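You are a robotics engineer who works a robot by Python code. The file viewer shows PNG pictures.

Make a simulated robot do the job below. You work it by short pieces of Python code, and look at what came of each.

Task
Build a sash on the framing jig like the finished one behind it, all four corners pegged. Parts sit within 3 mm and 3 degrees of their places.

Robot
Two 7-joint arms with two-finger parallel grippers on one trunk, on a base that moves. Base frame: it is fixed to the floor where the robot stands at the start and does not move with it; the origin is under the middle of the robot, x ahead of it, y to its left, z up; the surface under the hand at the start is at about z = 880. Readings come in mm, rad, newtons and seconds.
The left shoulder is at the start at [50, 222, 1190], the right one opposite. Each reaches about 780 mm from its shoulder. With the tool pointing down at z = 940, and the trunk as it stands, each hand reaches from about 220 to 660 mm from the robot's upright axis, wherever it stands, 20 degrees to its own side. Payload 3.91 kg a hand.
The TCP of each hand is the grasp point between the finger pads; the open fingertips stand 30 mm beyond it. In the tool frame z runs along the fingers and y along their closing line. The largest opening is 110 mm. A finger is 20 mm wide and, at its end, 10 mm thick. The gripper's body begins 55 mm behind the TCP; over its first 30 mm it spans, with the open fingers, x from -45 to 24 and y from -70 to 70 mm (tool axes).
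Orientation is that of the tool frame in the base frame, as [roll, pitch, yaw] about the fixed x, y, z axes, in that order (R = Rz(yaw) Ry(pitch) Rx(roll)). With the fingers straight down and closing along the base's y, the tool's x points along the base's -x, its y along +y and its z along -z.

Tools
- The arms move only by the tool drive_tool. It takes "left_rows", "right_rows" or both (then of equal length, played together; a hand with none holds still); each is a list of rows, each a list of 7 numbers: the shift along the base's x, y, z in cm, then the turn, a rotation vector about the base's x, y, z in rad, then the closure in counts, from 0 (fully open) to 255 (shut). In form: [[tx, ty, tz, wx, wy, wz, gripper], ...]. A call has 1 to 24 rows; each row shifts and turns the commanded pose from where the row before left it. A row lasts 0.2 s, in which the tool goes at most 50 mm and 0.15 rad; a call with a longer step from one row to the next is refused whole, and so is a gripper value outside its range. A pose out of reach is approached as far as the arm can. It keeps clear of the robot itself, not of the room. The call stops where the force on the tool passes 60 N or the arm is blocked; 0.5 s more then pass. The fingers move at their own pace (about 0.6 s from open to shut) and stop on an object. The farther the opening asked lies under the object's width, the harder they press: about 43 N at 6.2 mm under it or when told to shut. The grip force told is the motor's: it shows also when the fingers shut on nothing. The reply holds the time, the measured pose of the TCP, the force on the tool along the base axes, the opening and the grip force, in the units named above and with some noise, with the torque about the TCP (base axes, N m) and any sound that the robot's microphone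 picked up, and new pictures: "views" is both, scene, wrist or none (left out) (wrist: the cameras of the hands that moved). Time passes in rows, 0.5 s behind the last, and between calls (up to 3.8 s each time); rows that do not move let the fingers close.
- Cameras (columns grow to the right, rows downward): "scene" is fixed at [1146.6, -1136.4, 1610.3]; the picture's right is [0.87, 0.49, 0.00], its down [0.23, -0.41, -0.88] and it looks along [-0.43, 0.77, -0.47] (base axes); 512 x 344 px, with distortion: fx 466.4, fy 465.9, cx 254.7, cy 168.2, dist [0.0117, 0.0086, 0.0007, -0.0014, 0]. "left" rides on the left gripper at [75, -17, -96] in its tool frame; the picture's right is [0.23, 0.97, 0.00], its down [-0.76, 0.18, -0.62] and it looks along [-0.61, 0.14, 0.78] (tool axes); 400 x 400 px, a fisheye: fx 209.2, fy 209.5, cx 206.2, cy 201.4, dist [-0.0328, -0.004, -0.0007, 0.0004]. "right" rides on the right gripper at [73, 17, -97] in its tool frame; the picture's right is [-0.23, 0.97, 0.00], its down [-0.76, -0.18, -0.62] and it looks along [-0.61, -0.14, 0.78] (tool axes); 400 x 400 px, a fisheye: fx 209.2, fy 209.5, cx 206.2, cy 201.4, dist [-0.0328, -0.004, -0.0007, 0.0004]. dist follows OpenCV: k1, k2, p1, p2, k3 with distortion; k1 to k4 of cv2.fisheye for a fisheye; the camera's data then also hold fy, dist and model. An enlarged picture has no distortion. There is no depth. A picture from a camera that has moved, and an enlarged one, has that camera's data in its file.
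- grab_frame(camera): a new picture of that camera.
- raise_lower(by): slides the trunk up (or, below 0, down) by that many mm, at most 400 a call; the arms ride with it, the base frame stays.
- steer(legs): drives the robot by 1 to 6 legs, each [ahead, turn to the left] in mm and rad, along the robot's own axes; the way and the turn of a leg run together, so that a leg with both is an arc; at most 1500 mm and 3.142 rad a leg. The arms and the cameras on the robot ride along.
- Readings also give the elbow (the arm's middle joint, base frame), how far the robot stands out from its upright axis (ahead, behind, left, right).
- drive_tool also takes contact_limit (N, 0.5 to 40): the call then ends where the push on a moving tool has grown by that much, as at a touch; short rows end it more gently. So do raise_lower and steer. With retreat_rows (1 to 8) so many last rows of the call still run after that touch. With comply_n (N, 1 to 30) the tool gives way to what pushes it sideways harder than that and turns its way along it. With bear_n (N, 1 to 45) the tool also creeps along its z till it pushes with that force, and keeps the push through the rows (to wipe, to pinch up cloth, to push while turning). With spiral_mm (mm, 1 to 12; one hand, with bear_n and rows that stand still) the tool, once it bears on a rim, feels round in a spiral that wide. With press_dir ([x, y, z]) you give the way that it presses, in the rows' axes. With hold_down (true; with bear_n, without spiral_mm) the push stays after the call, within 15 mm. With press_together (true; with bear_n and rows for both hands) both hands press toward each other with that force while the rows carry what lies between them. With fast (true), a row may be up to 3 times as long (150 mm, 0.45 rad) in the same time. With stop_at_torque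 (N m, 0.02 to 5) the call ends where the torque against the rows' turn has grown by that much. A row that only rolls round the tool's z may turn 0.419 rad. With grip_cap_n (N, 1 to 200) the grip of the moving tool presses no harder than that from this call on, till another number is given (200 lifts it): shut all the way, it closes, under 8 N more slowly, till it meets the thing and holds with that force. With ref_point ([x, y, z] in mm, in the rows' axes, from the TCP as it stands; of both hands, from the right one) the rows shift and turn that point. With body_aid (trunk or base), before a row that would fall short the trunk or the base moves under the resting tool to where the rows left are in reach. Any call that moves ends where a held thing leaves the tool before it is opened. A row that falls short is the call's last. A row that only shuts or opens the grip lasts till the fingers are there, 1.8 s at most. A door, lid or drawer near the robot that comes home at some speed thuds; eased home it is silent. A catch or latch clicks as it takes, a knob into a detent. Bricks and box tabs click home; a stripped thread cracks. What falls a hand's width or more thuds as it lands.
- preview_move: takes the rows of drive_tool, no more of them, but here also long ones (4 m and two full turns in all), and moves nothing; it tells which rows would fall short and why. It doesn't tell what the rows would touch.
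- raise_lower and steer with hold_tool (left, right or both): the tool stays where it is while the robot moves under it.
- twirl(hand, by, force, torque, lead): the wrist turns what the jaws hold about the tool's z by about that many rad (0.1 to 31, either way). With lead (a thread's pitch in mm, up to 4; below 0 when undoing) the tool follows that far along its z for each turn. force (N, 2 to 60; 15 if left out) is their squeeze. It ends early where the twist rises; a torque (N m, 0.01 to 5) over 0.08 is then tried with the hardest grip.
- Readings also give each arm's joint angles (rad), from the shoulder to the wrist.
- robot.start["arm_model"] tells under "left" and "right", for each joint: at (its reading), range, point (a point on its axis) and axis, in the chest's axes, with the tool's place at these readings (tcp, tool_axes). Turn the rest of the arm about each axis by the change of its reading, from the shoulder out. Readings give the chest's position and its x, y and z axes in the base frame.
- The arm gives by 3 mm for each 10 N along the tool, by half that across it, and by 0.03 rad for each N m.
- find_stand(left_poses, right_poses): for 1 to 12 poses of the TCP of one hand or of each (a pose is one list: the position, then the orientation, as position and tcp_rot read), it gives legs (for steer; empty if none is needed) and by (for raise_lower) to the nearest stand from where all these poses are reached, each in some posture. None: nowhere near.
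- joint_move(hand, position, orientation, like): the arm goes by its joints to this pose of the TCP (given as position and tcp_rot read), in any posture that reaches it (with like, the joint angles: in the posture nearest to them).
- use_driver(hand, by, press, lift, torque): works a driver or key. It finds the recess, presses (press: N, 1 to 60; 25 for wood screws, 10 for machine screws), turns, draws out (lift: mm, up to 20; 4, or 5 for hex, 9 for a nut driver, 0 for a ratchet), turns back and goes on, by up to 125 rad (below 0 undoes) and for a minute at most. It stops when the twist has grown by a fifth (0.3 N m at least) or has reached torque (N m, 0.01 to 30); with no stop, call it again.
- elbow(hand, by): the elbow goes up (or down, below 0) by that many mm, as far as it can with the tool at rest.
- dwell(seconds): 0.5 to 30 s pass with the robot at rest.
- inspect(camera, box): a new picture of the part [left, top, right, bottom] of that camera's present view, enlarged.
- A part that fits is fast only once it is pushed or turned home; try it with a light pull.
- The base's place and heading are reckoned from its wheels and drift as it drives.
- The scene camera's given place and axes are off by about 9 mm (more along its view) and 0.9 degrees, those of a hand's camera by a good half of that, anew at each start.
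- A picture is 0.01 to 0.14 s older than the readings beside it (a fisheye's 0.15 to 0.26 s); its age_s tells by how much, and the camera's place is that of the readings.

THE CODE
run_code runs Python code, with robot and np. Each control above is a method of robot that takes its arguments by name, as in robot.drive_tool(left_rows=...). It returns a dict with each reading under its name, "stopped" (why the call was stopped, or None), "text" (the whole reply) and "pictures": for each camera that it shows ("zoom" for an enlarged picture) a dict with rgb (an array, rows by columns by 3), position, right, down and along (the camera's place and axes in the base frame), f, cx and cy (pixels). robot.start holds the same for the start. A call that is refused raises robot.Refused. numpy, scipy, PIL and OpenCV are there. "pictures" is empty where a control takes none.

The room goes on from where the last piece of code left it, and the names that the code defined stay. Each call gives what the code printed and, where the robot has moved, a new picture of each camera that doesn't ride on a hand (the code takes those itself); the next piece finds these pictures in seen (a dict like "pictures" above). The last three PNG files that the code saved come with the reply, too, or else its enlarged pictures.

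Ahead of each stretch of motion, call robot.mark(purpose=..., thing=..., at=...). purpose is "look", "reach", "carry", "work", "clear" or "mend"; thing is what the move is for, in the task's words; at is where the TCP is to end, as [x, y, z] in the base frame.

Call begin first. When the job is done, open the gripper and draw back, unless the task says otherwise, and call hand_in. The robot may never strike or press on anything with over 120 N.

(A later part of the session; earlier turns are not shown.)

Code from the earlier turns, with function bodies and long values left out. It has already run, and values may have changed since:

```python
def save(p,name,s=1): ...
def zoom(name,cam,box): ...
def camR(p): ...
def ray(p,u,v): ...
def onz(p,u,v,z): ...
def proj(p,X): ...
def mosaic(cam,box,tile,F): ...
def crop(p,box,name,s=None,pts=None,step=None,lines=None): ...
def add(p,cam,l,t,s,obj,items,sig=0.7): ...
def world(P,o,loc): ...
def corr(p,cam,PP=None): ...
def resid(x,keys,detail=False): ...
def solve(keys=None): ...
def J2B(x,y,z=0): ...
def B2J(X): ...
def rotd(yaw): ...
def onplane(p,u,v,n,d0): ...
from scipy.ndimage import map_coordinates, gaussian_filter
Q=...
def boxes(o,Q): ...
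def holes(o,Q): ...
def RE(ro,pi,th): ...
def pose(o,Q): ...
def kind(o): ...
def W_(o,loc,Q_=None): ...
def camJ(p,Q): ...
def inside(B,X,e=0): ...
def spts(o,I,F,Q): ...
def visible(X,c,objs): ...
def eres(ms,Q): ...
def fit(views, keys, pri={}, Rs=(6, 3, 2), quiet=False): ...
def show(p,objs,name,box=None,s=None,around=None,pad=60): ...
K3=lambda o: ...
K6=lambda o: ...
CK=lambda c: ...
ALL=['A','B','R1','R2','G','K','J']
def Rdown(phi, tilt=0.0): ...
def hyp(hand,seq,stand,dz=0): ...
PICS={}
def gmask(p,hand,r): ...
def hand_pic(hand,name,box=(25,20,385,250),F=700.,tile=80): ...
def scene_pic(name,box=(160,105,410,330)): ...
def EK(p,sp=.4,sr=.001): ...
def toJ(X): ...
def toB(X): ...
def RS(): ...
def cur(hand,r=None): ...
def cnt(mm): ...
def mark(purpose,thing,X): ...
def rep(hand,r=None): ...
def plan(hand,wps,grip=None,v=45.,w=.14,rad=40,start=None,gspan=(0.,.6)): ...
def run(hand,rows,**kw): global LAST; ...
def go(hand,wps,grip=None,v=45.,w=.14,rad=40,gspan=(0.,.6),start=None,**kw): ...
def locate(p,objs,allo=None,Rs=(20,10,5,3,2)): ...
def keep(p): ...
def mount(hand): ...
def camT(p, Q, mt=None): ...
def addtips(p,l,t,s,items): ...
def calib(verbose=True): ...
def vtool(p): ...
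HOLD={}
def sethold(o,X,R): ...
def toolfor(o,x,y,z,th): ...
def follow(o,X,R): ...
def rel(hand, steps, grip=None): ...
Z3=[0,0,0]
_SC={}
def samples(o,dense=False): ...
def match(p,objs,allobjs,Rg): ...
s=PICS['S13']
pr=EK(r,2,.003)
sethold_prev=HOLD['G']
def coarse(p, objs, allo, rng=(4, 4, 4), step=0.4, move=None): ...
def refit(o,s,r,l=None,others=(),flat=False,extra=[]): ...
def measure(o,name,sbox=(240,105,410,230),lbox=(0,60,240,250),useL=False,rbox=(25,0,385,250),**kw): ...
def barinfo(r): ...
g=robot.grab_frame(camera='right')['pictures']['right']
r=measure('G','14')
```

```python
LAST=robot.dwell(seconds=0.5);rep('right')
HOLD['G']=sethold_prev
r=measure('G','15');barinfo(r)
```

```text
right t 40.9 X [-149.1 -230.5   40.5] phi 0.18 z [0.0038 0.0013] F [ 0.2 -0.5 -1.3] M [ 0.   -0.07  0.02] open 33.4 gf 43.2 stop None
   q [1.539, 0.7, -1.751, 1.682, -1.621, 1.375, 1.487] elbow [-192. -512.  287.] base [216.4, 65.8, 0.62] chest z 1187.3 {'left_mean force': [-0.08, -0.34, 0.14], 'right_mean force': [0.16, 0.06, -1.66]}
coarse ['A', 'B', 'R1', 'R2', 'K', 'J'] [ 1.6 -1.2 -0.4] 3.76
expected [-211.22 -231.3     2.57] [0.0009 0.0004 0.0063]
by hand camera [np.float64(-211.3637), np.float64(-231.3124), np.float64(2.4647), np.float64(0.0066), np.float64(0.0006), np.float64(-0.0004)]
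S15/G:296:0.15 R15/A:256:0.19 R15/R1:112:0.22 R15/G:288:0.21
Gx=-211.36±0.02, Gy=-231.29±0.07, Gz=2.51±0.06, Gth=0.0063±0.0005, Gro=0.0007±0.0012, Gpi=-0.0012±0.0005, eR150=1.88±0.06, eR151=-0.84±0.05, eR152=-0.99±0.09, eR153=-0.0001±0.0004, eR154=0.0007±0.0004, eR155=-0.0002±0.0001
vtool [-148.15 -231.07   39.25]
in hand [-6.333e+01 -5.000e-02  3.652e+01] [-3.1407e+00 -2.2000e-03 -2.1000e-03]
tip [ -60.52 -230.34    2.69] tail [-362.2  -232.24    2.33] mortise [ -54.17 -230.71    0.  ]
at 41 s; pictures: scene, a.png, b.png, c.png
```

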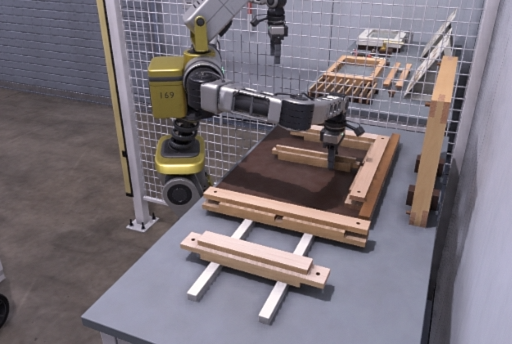

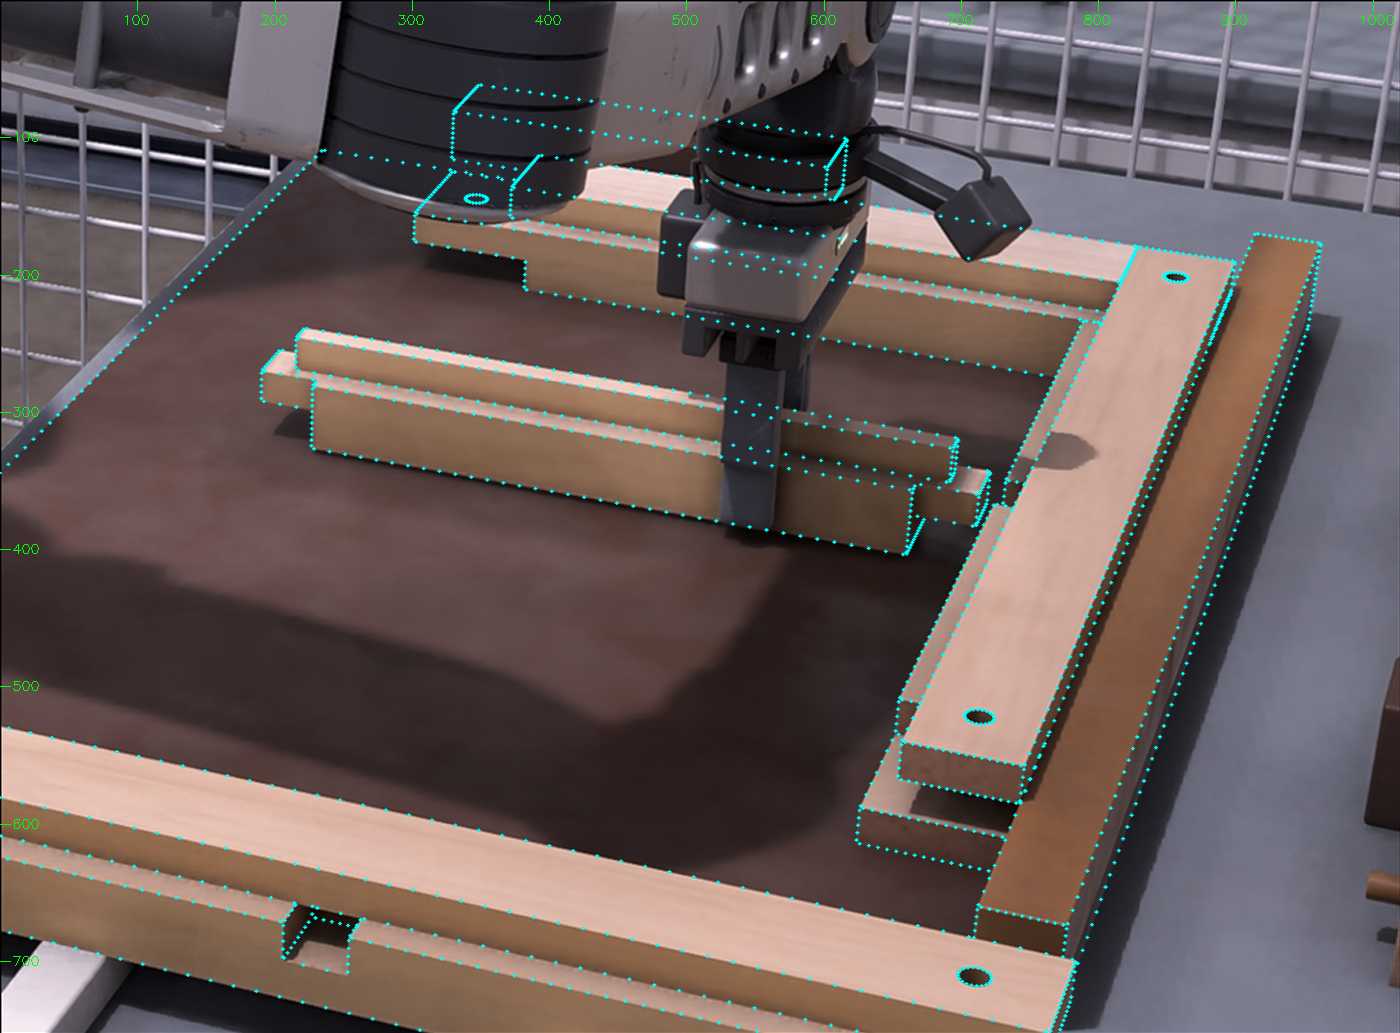

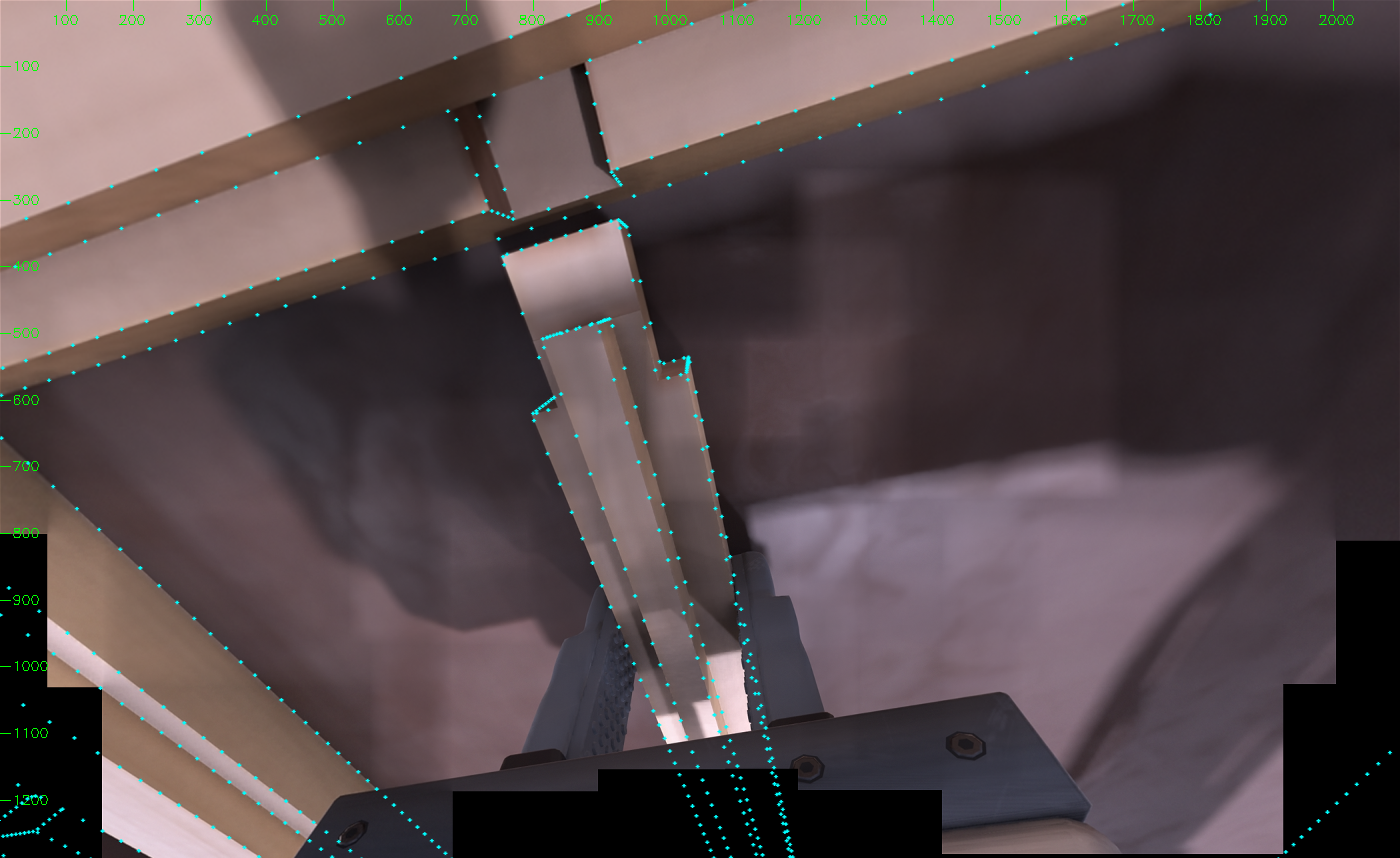

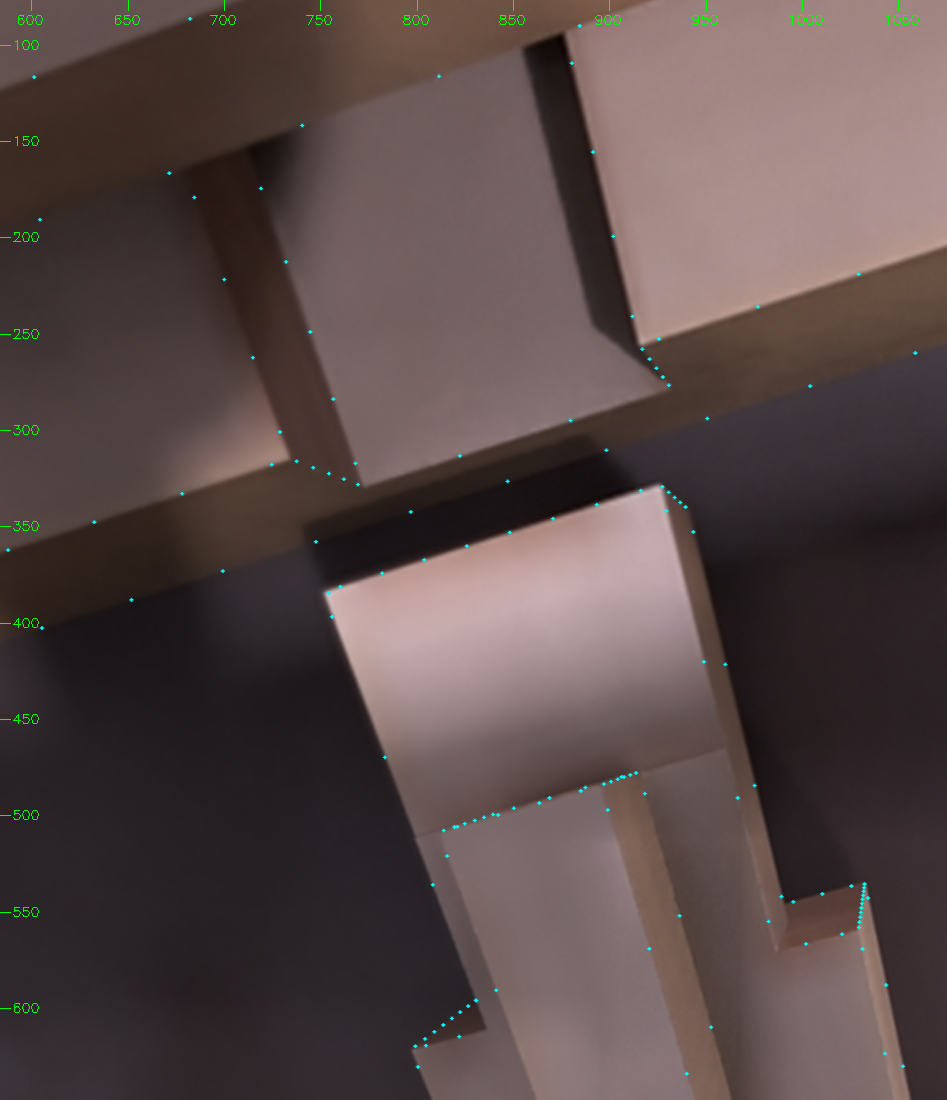

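```python
keep(r)
for n in ('R2p','R6p','R11'): PICS[n].pop('Tj')   # taken before the arm had settled
mark('work','middle bar into the mortise',[-117,-230.7,37])
run('right',rel('right',[([5,0.18,-2.2],[0,0,-.0063],2),(Z3,Z3,2)]))
r=measure('G','16');barinfo(r)
```

```text
right t 41.7 X [-144.4 -230.9   36.3] phi -0.34 z [ 0.0007 -0.0049] F [-0.3 -1.  -0.8] M [ 0.02 -0.11  0.02] open 33.4 gf 43.4 stop None
   q [1.534, 0.693, -1.751, 1.653, -1.616, 1.375, 1.473] elbow [-192. -508.  282.] base [216.4, 65.8, 0.62] chest z 1187.3 {'left_mean force': [-0.01, -0.35, 0.24], 'right_mean force': [0.37, -0.01, -1.18], "right joints allow a turn about the tool's z of": [1.396, -4.363]}
coarse ['A', 'B', 'R1', 'R2', 'K', 'J'] [ 1.2 -0.4  0.4] 3.88
expected [-206.29 -230.96    0.53] [-0.0029  0.0049 -0.0021]
by hand camera [np.float64(-206.2931), np.float64(-230.9814), np.float64(0.503), np.float64(-0.0021), np.float64(-0.0034), np.float64(0.005)]
S16/G:278:0.15 R16/A:274:0.20 R16/R1:102:0.26 R16/G:284:0.20
Gx=-206.25±0.02, Gy=-230.93±0.07, Gz=0.35±0.06, Gth=-0.0025±0.0005, Gro=-0.0032±0.0012, Gpi=0.0035±0.0005, eR160=1.66±0.06, eR161=0.06±0.04, eR162=-0.30±0.09, eR163=0.0005±0.0004, eR164=0.0022±0.0004, eR165=0.0011±0.0001
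vtool [-142.86 -231.14   36.87]
in hand [-63.3   -0.08  36.69] [-3.1411e+00 -9.0000e-04 -1.7000e-03]
tip [-5.541e+01 -2.313e+02 -1.800e-01] tail [-357.09 -230.56    0.88] mortise [ -54.17 -230.71    0.  ]
at 42 s; pictures: scene, a.png, b.png, c.png
```

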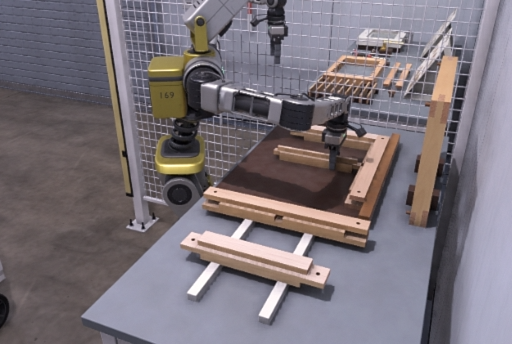

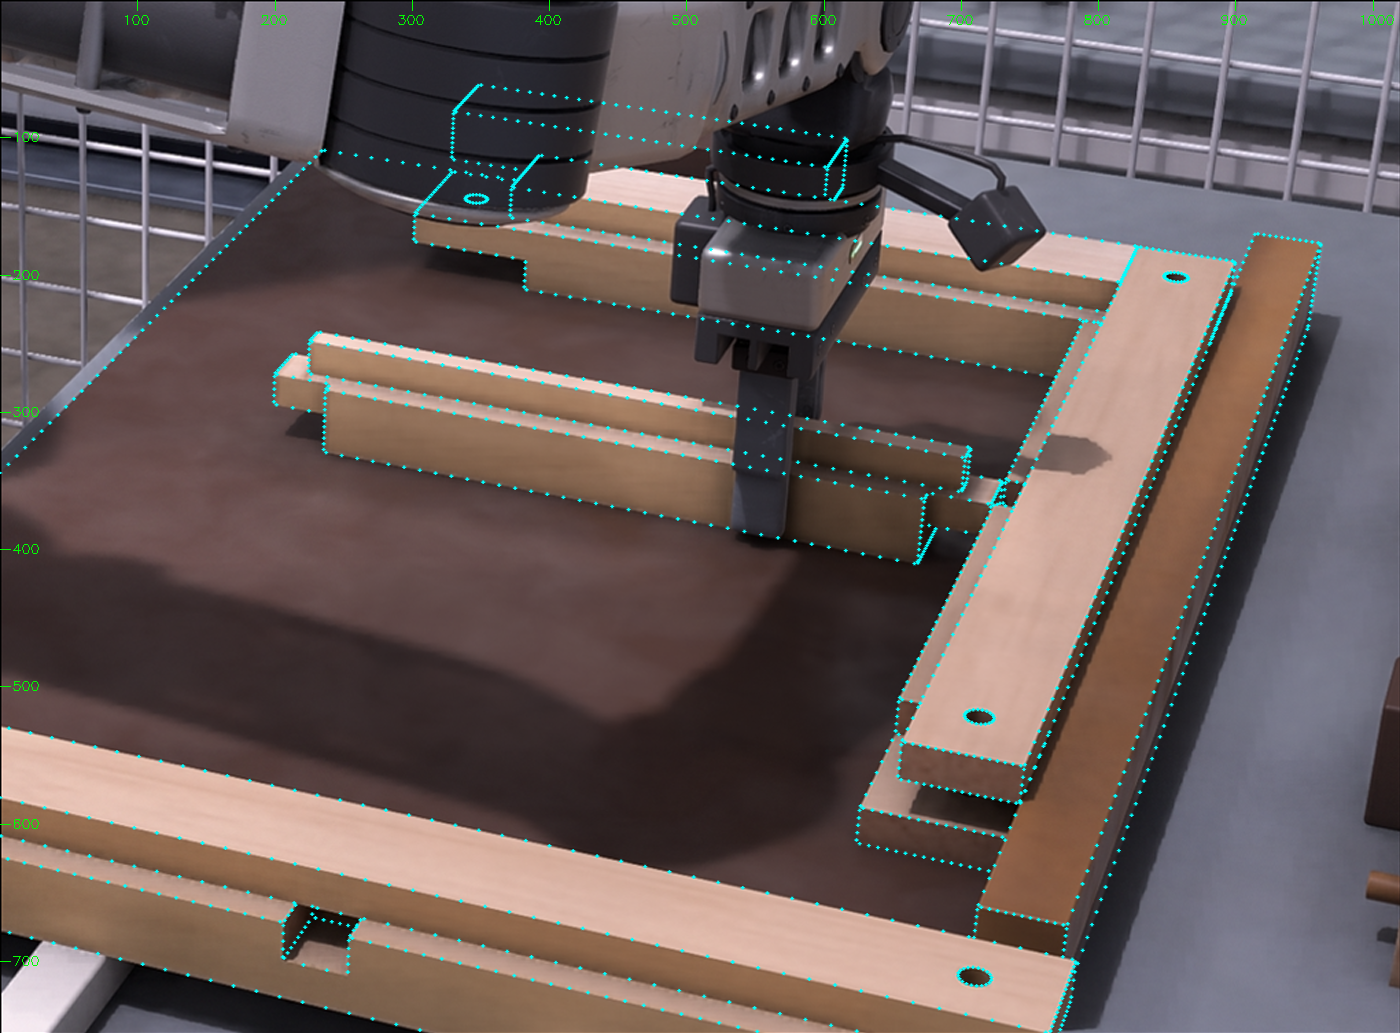

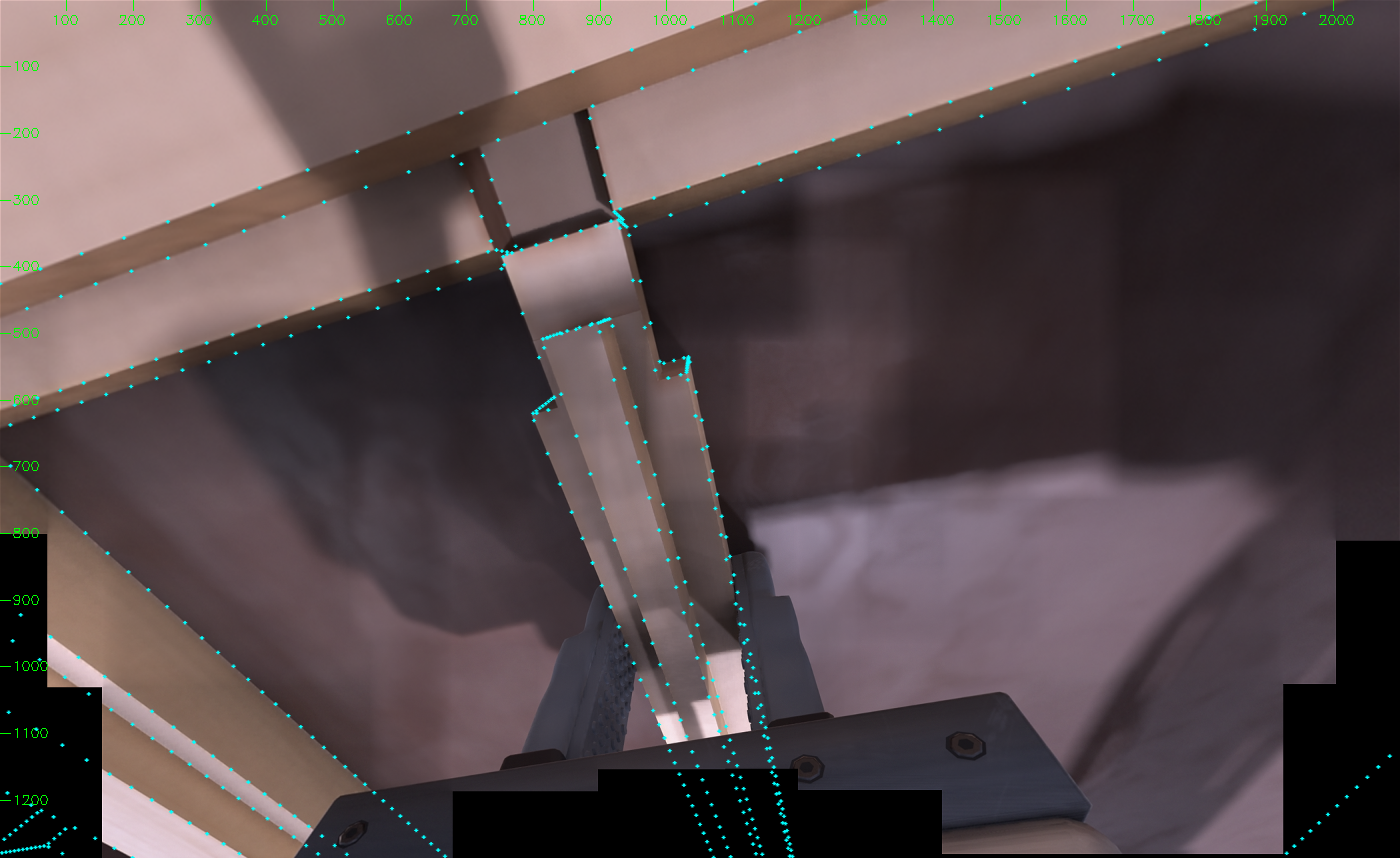

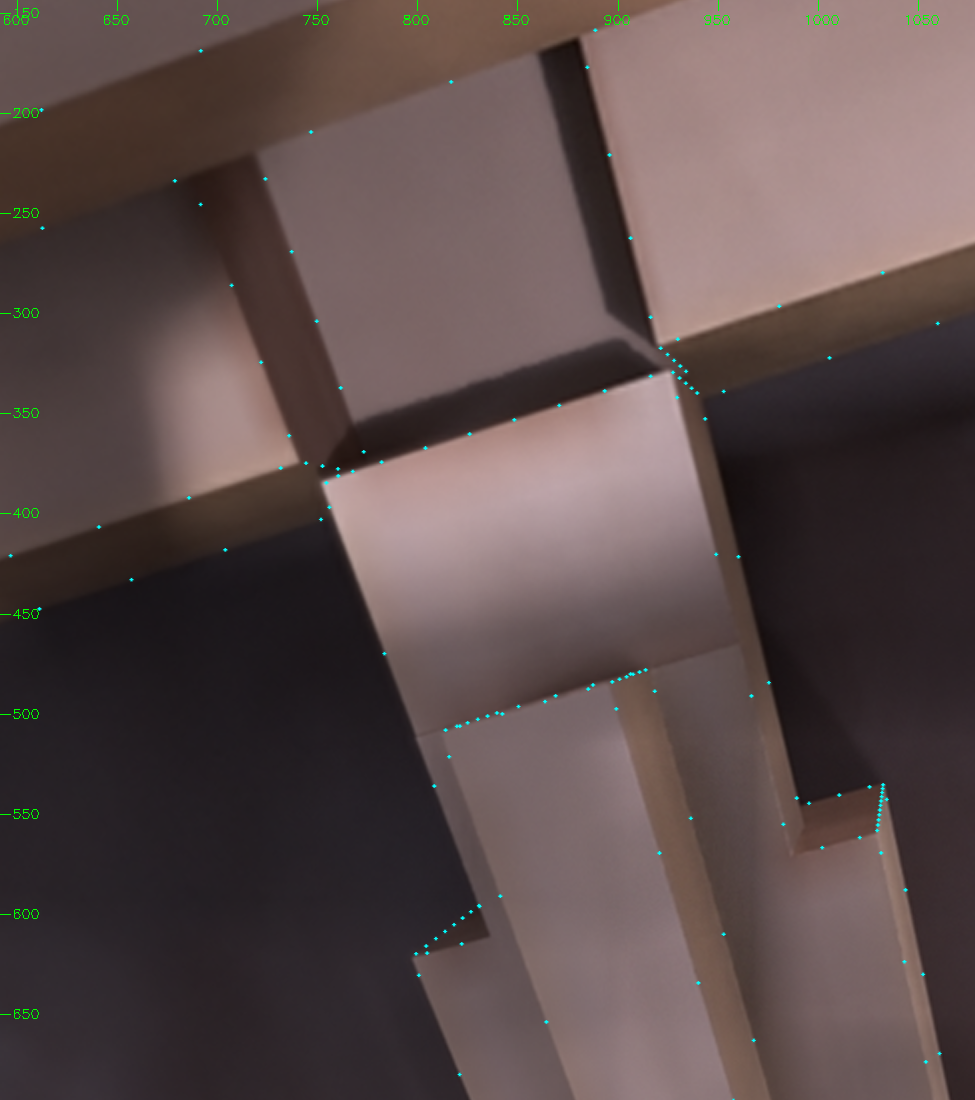

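```python
keep(r)
run('right',rel('right',[([1.0,0.4,0.4],[0,-.002,0],1),([1.5,.3,0],Z3,1),([4.5,0,0],Z3,2),(Z3,Z3,1)]),contact_limit=8)
r=measure('G','17');barinfo(r)
```

```text
right t 42.9 X [-137.3 -228.6   37.4] phi -0.45 z [ 0.0027 -0.0049] F [ 0.2 -0.9 -1.4] M [ 0.   -0.07 -0.06] open 33.4 gf 43.4 stop None
   q [1.534, 0.686, -1.747, 1.623, -1.613, 1.377, 1.452] elbow [-191. -507.  285.] base [216.4, 65.7, 0.62] chest z 1187.3 {"right joints allow a turn about the tool's z of": [1.571, -4.363]}
coarse ['A', 'B', 'R1', 'R2', 'K', 'J'] [-1.2 -0.4 -0.8] 3.75
expected [-200.16 -230.02    0.41] [-0.0033 -0.     -0.0034]
by hand camera [np.float64(-200.0792), np.float64(-230.134), np.float64(0.5304), np.float64(-0.003), np.float64(-0.0035), np.float64(0.0012)]
S17/G:267:0.22 R17/A:300:0.15 R17/R1:113:0.27 R17/G:285:0.21
Gx=-200.11±0.02, Gy=-230.13±0.08, Gz=0.73±0.06, Gth=-0.0030±0.0005, Gro=-0.0031±0.0012, Gpi=0.0021±0.0006, eR170=-1.20±0.05, eR171=-0.17±0.05, eR172=-0.33±0.09, eR173=-0.0015±0.0004, eR174=-0.0004±0.0004, eR175=0.0022±0.0001
vtool [-136.9  -230.27   37.17]
in hand [-6.323e+01  4.000e-02  3.639e+01] [-3.1408e+00 -3.0000e-03 -2.1000e-03]
tip [ -49.26 -230.58    0.41] tail [-350.95 -229.68    1.05] mortise [ -54.17 -230.71    0.  ]
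at 43 s; pictures: scene, a.png, b.png, c.png
```

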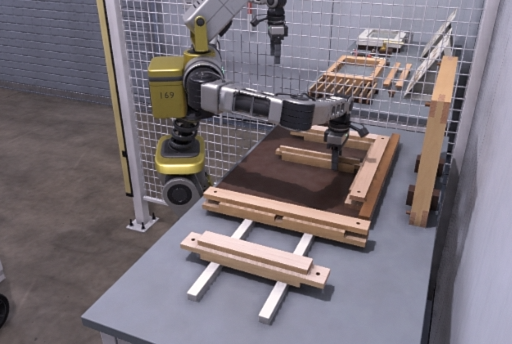

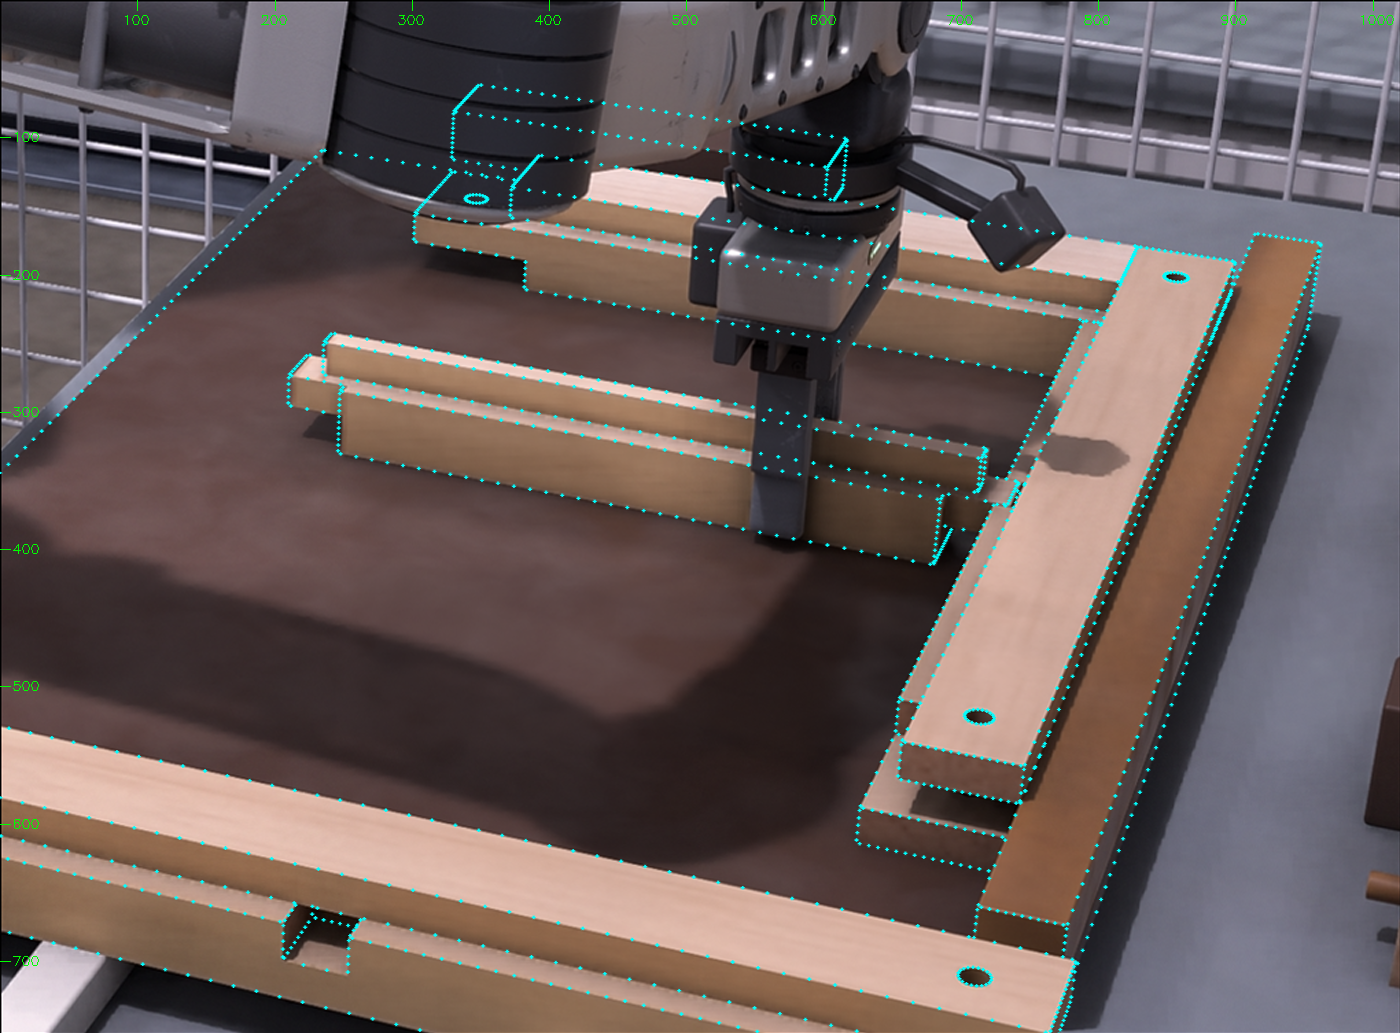

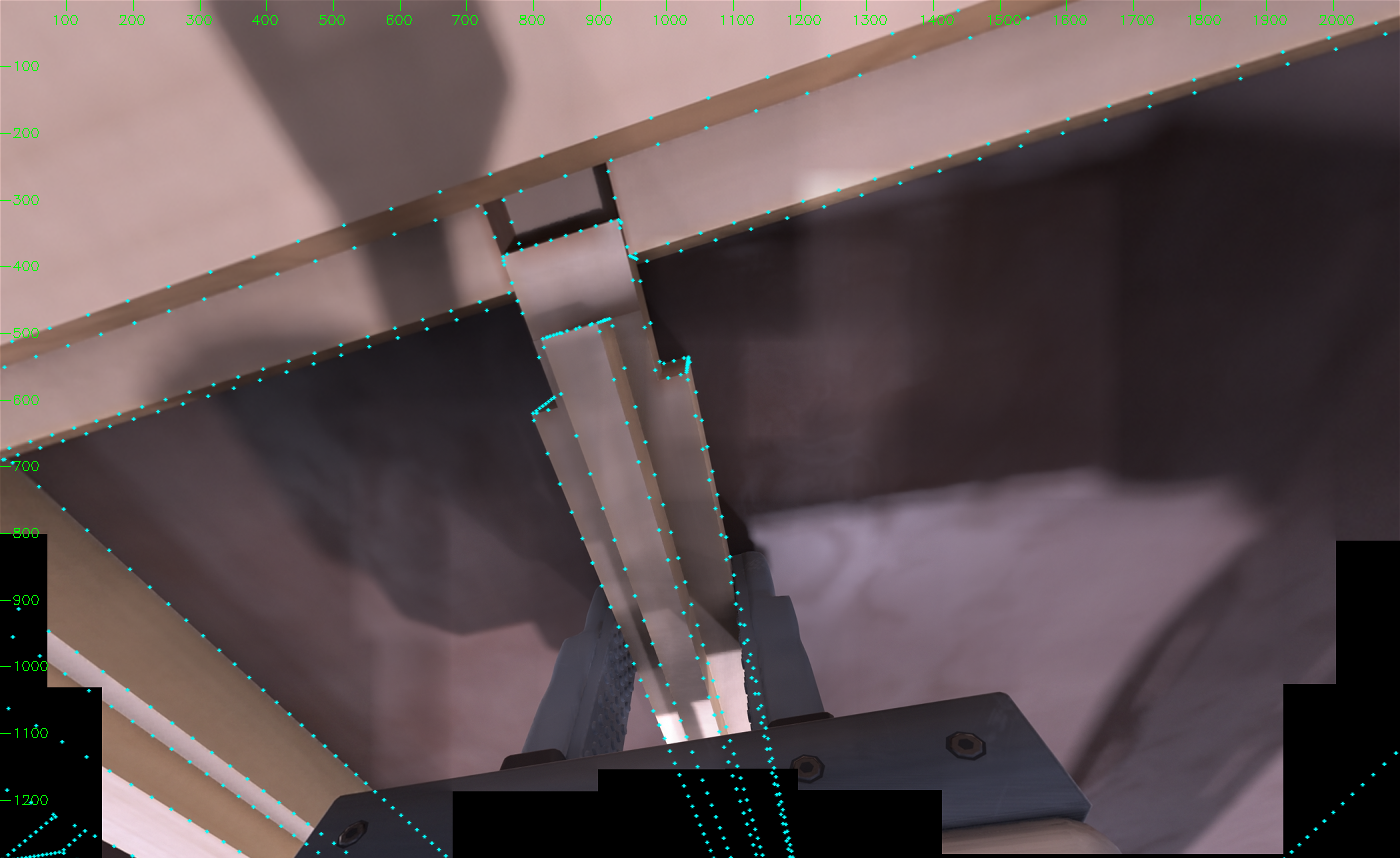

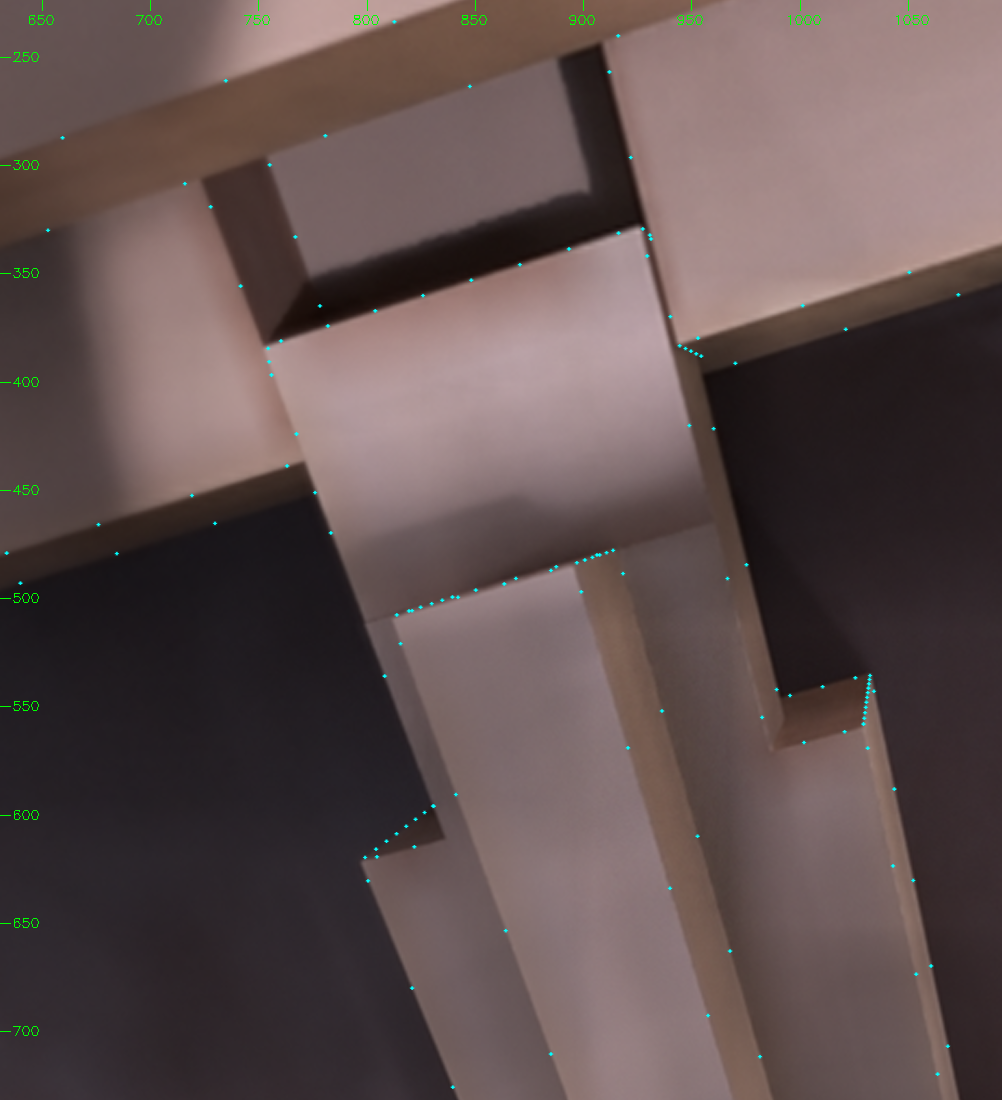

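```python
run('right',rel('right',[([3,-0.6,-1.4],[0,0,.003],1),([21,0,0],Z3,5),(Z3,Z3,2)]),contact_limit=20)
r=measure('G','18',flat=True,others=['A','R1']);barinfo(r)
```

```text
right t 44.7 X [-117.7 -230.1   37.8] phi -0.22 z [ 0.0028 -0.0009] F [-12.1  -3.6   1.1] M [ 0.04 -0.23 -0.07] open 33.4 gf 42.6 stop None
   q [1.527, 0.67, -1.74, 1.536, -1.6, 1.377, 1.375] elbow [-191. -501.  284.] base [216.3, 65.7, 0.62] chest z 1185.6 {'left_mean force': [-0.1, -0.07, 0.21], 'right_mean force': [-11.18, -4.09, 1.05], "right joints allow a turn about the tool's z of": [1.571, -4.363]}
coarse ['A', 'B', 'R1', 'R2', 'K', 'J'] [ 0.4 -1.2 -0.8] 4.86
expected [-1.8009e+02 -2.3039e+02  7.0000e-02] [-0.0009  0.0015 -0.0005]
by hand camera [np.float64(-180.3311), np.float64(-230.3902), np.float64(0.189), np.float64(-0.0001), np.float64(-0.0014), np.float64(0.0037)]
S18/G:221:0.18 S18/A:334:0.16 S18/R1:232:0.15 R18/A:268:0.27 R18/R1:100:0.35 R18/G:191:0.24 R18/K:1:0.59
Gx=-180.19±0.03, Gy=-230.19±0.07, Gz=0.03±0.04, Gth=-0.0019±0.0005, Gro=-0.0009±0.0011, Gpi=0.0002±0.0004, eR180=0.44±0.06, eR181=-1.16±0.07, eR182=-0.97±0.06, eR183=0.0008±0.0004, eR184=-0.0000±0.0006, eR185=-0.0001±0.0001
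vtool [-116.91 -230.41   36.55]
in hand [-63.34  -0.12  36.42] [-3.1406e+00 -1.8000e-03 -8.0000e-04]
tip [ -29.35 -230.47   -0.  ] tail [-3.3103e+02 -2.2991e+02  7.0000e-02] mortise [ -54.17 -230.71    0.  ]
at 45 s; pictures: scene, a.png, b.png, c.png
```

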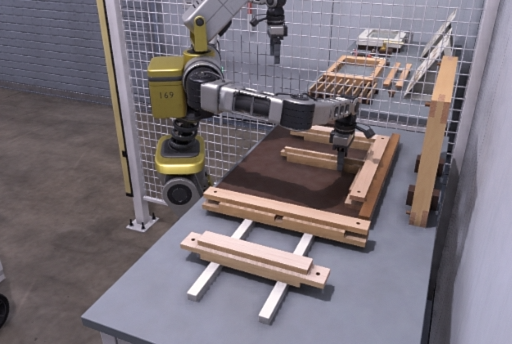

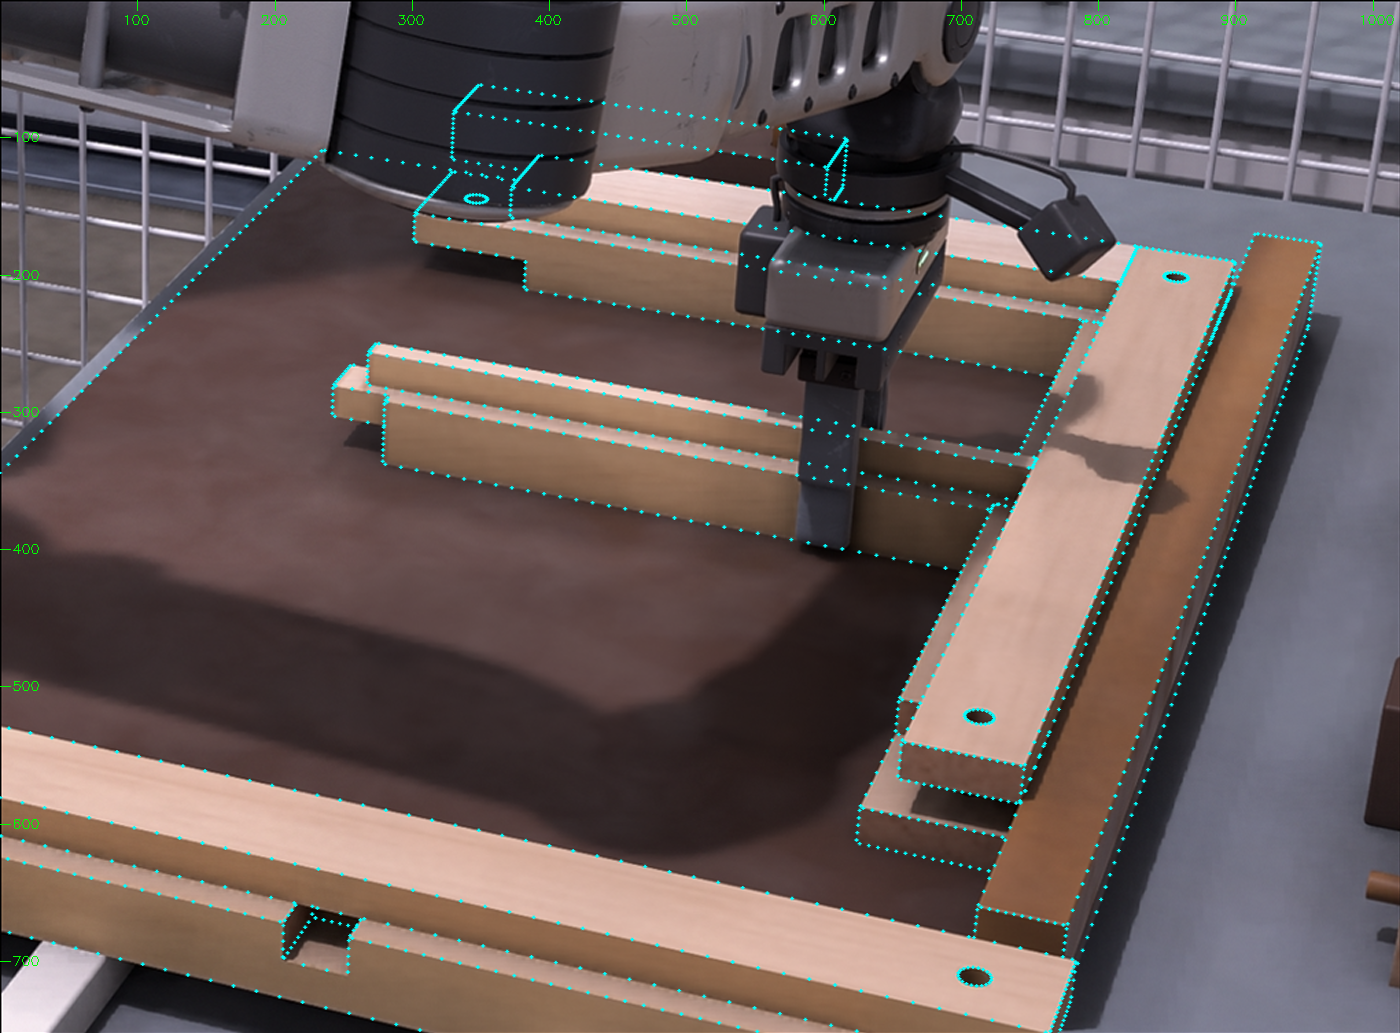

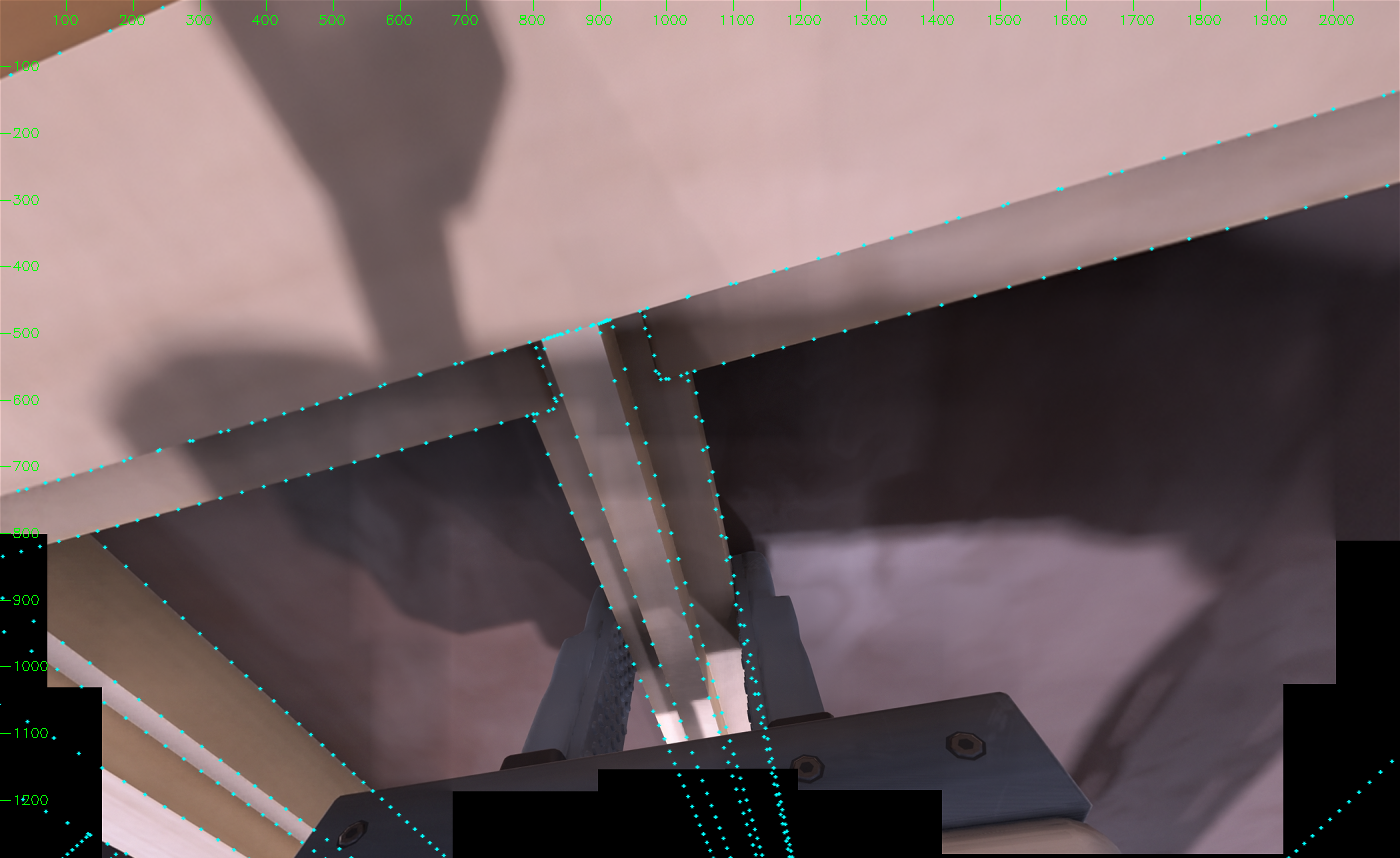

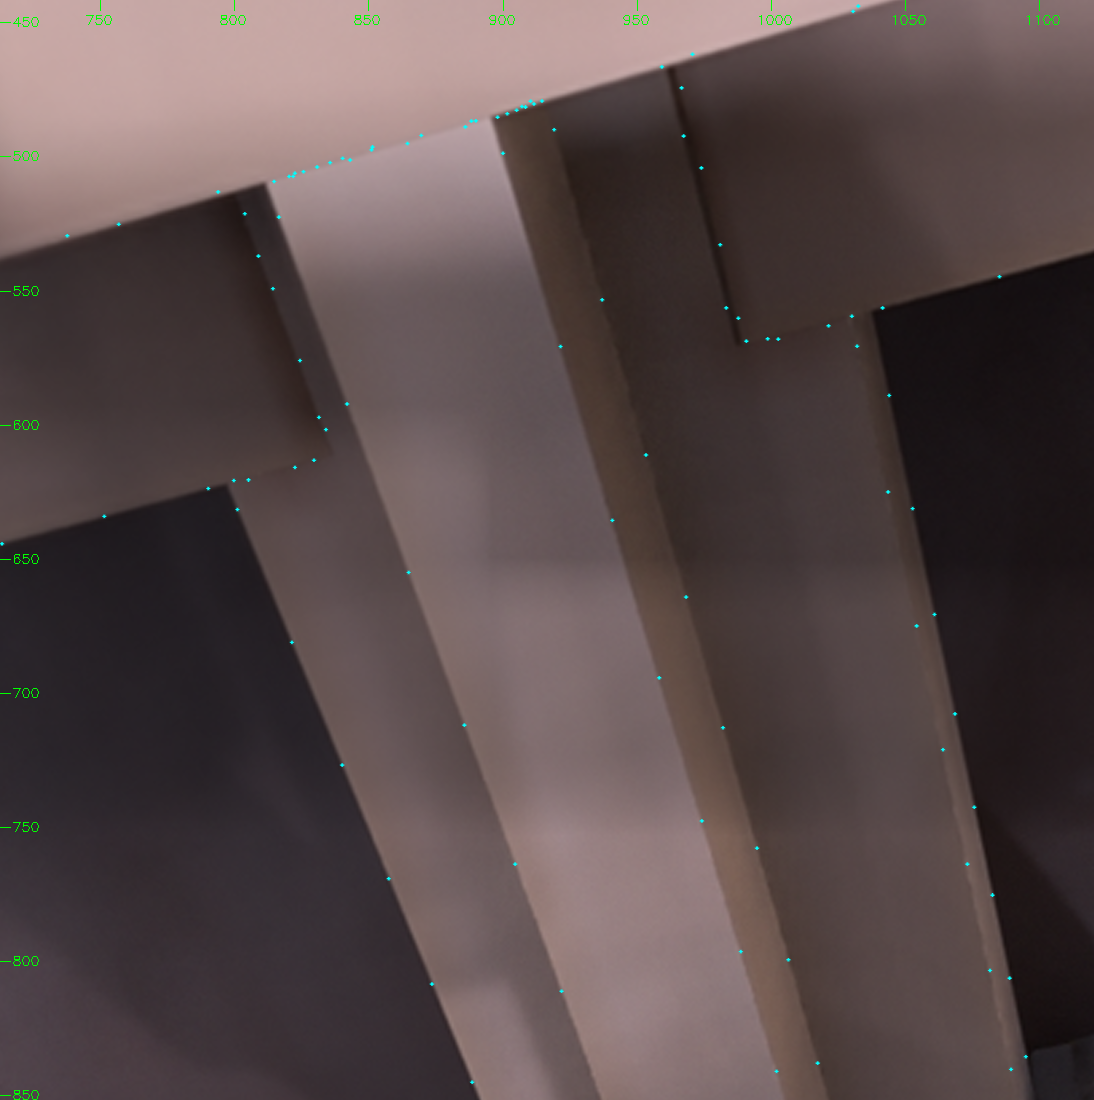

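```python
run('right',rel('right',[([-2.2,-1.0,0],[0,0,.001],1),(Z3,Z3,2)]))
r=measure('G','19',flat=True,others=['A','R1'],useL=True);barinfo(r)
```

```text
right t 45.4 X [-117.7 -230.1   37.8] phi -0.17 z [ 0.0028 -0.0009] F [-8.7 -0.4  1.4] M [ 0.01 -0.14 -0.04] open 33.4 gf 43.1 stop None
   q [1.527, 0.672, -1.738, 1.541, -1.6, 1.377, 1.377] elbow [-191. -501.  284.] base [216.4, 65.8, 0.62] chest z 1185.5 {'left_mean force': [-0.26, 0.0, 0.16], 'right_mean force': [-8.31, -2.04, 0.74], "right joints allow a turn about the tool's z of": [1.571, -4.363]}
coarse ['A', 'B', 'R1', 'R2', 'K', 'J'] [ 0.4 -1.2 -0.8] 4.93
expected [-1.8020e+02 -2.3032e+02 -3.0000e-02] [-0.0008 -0.0003 -0.0015]
by hand camera [np.float64(-180.2909), np.float64(-230.4229), np.float64(0.0373), np.float64(0.0001), np.float64(-0.0014), np.float64(0.0023)]
coarse ['A', 'B', 'R1', 'R2', 'K', 'J'] [-2.8 -0.8 -0. ] 3.8
S19/G:223:0.16 S19/A:333:0.16 S19/R1:232:0.16 R19/A:268:0.30 R19/R1:100:0.35 R19/G:188:0.23 R19/K:2:0.71 L19/A:140:0.29 L19/R1:270:0.23 L19/G:554:0.21 L19/K:294:0.12 L19/J:282:0.27
Gx=-180.17±0.02, Gy=-230.24±0.05, Gz=0.00±0.04, Gth=-0.0016±0.0003, Gro=-0.0018±0.0009, Gpi=-0.0000±0.0003, eR190=0.42±0.06, eR191=-1.11±0.07, eR192=-0.95±0.06, eR193=0.0002±0.0004, eR194=-0.0000±0.0006, eR195=-0.0001±0.0001, eL190=-3.99±0.16, eL191=-0.85±0.22, eL192=-0.70±0.17, eL193=0.0028±0.0005, eL194=-0.0029±0.0005, eL195=-0.0005±0.0002
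vtool [-116.93 -230.47   36.55]
in hand [-63.31  -0.16  36.43] [-3.1414e+00 -1.9000e-03 -7.0000e-04]
tip [ -29.33 -230.48    0.  ] tail [-331.01 -229.99   -0.  ] mortise [ -54.17 -230.71    0.  ]
at 45 s; pictures: scene, a.png, b.png, c.png
```

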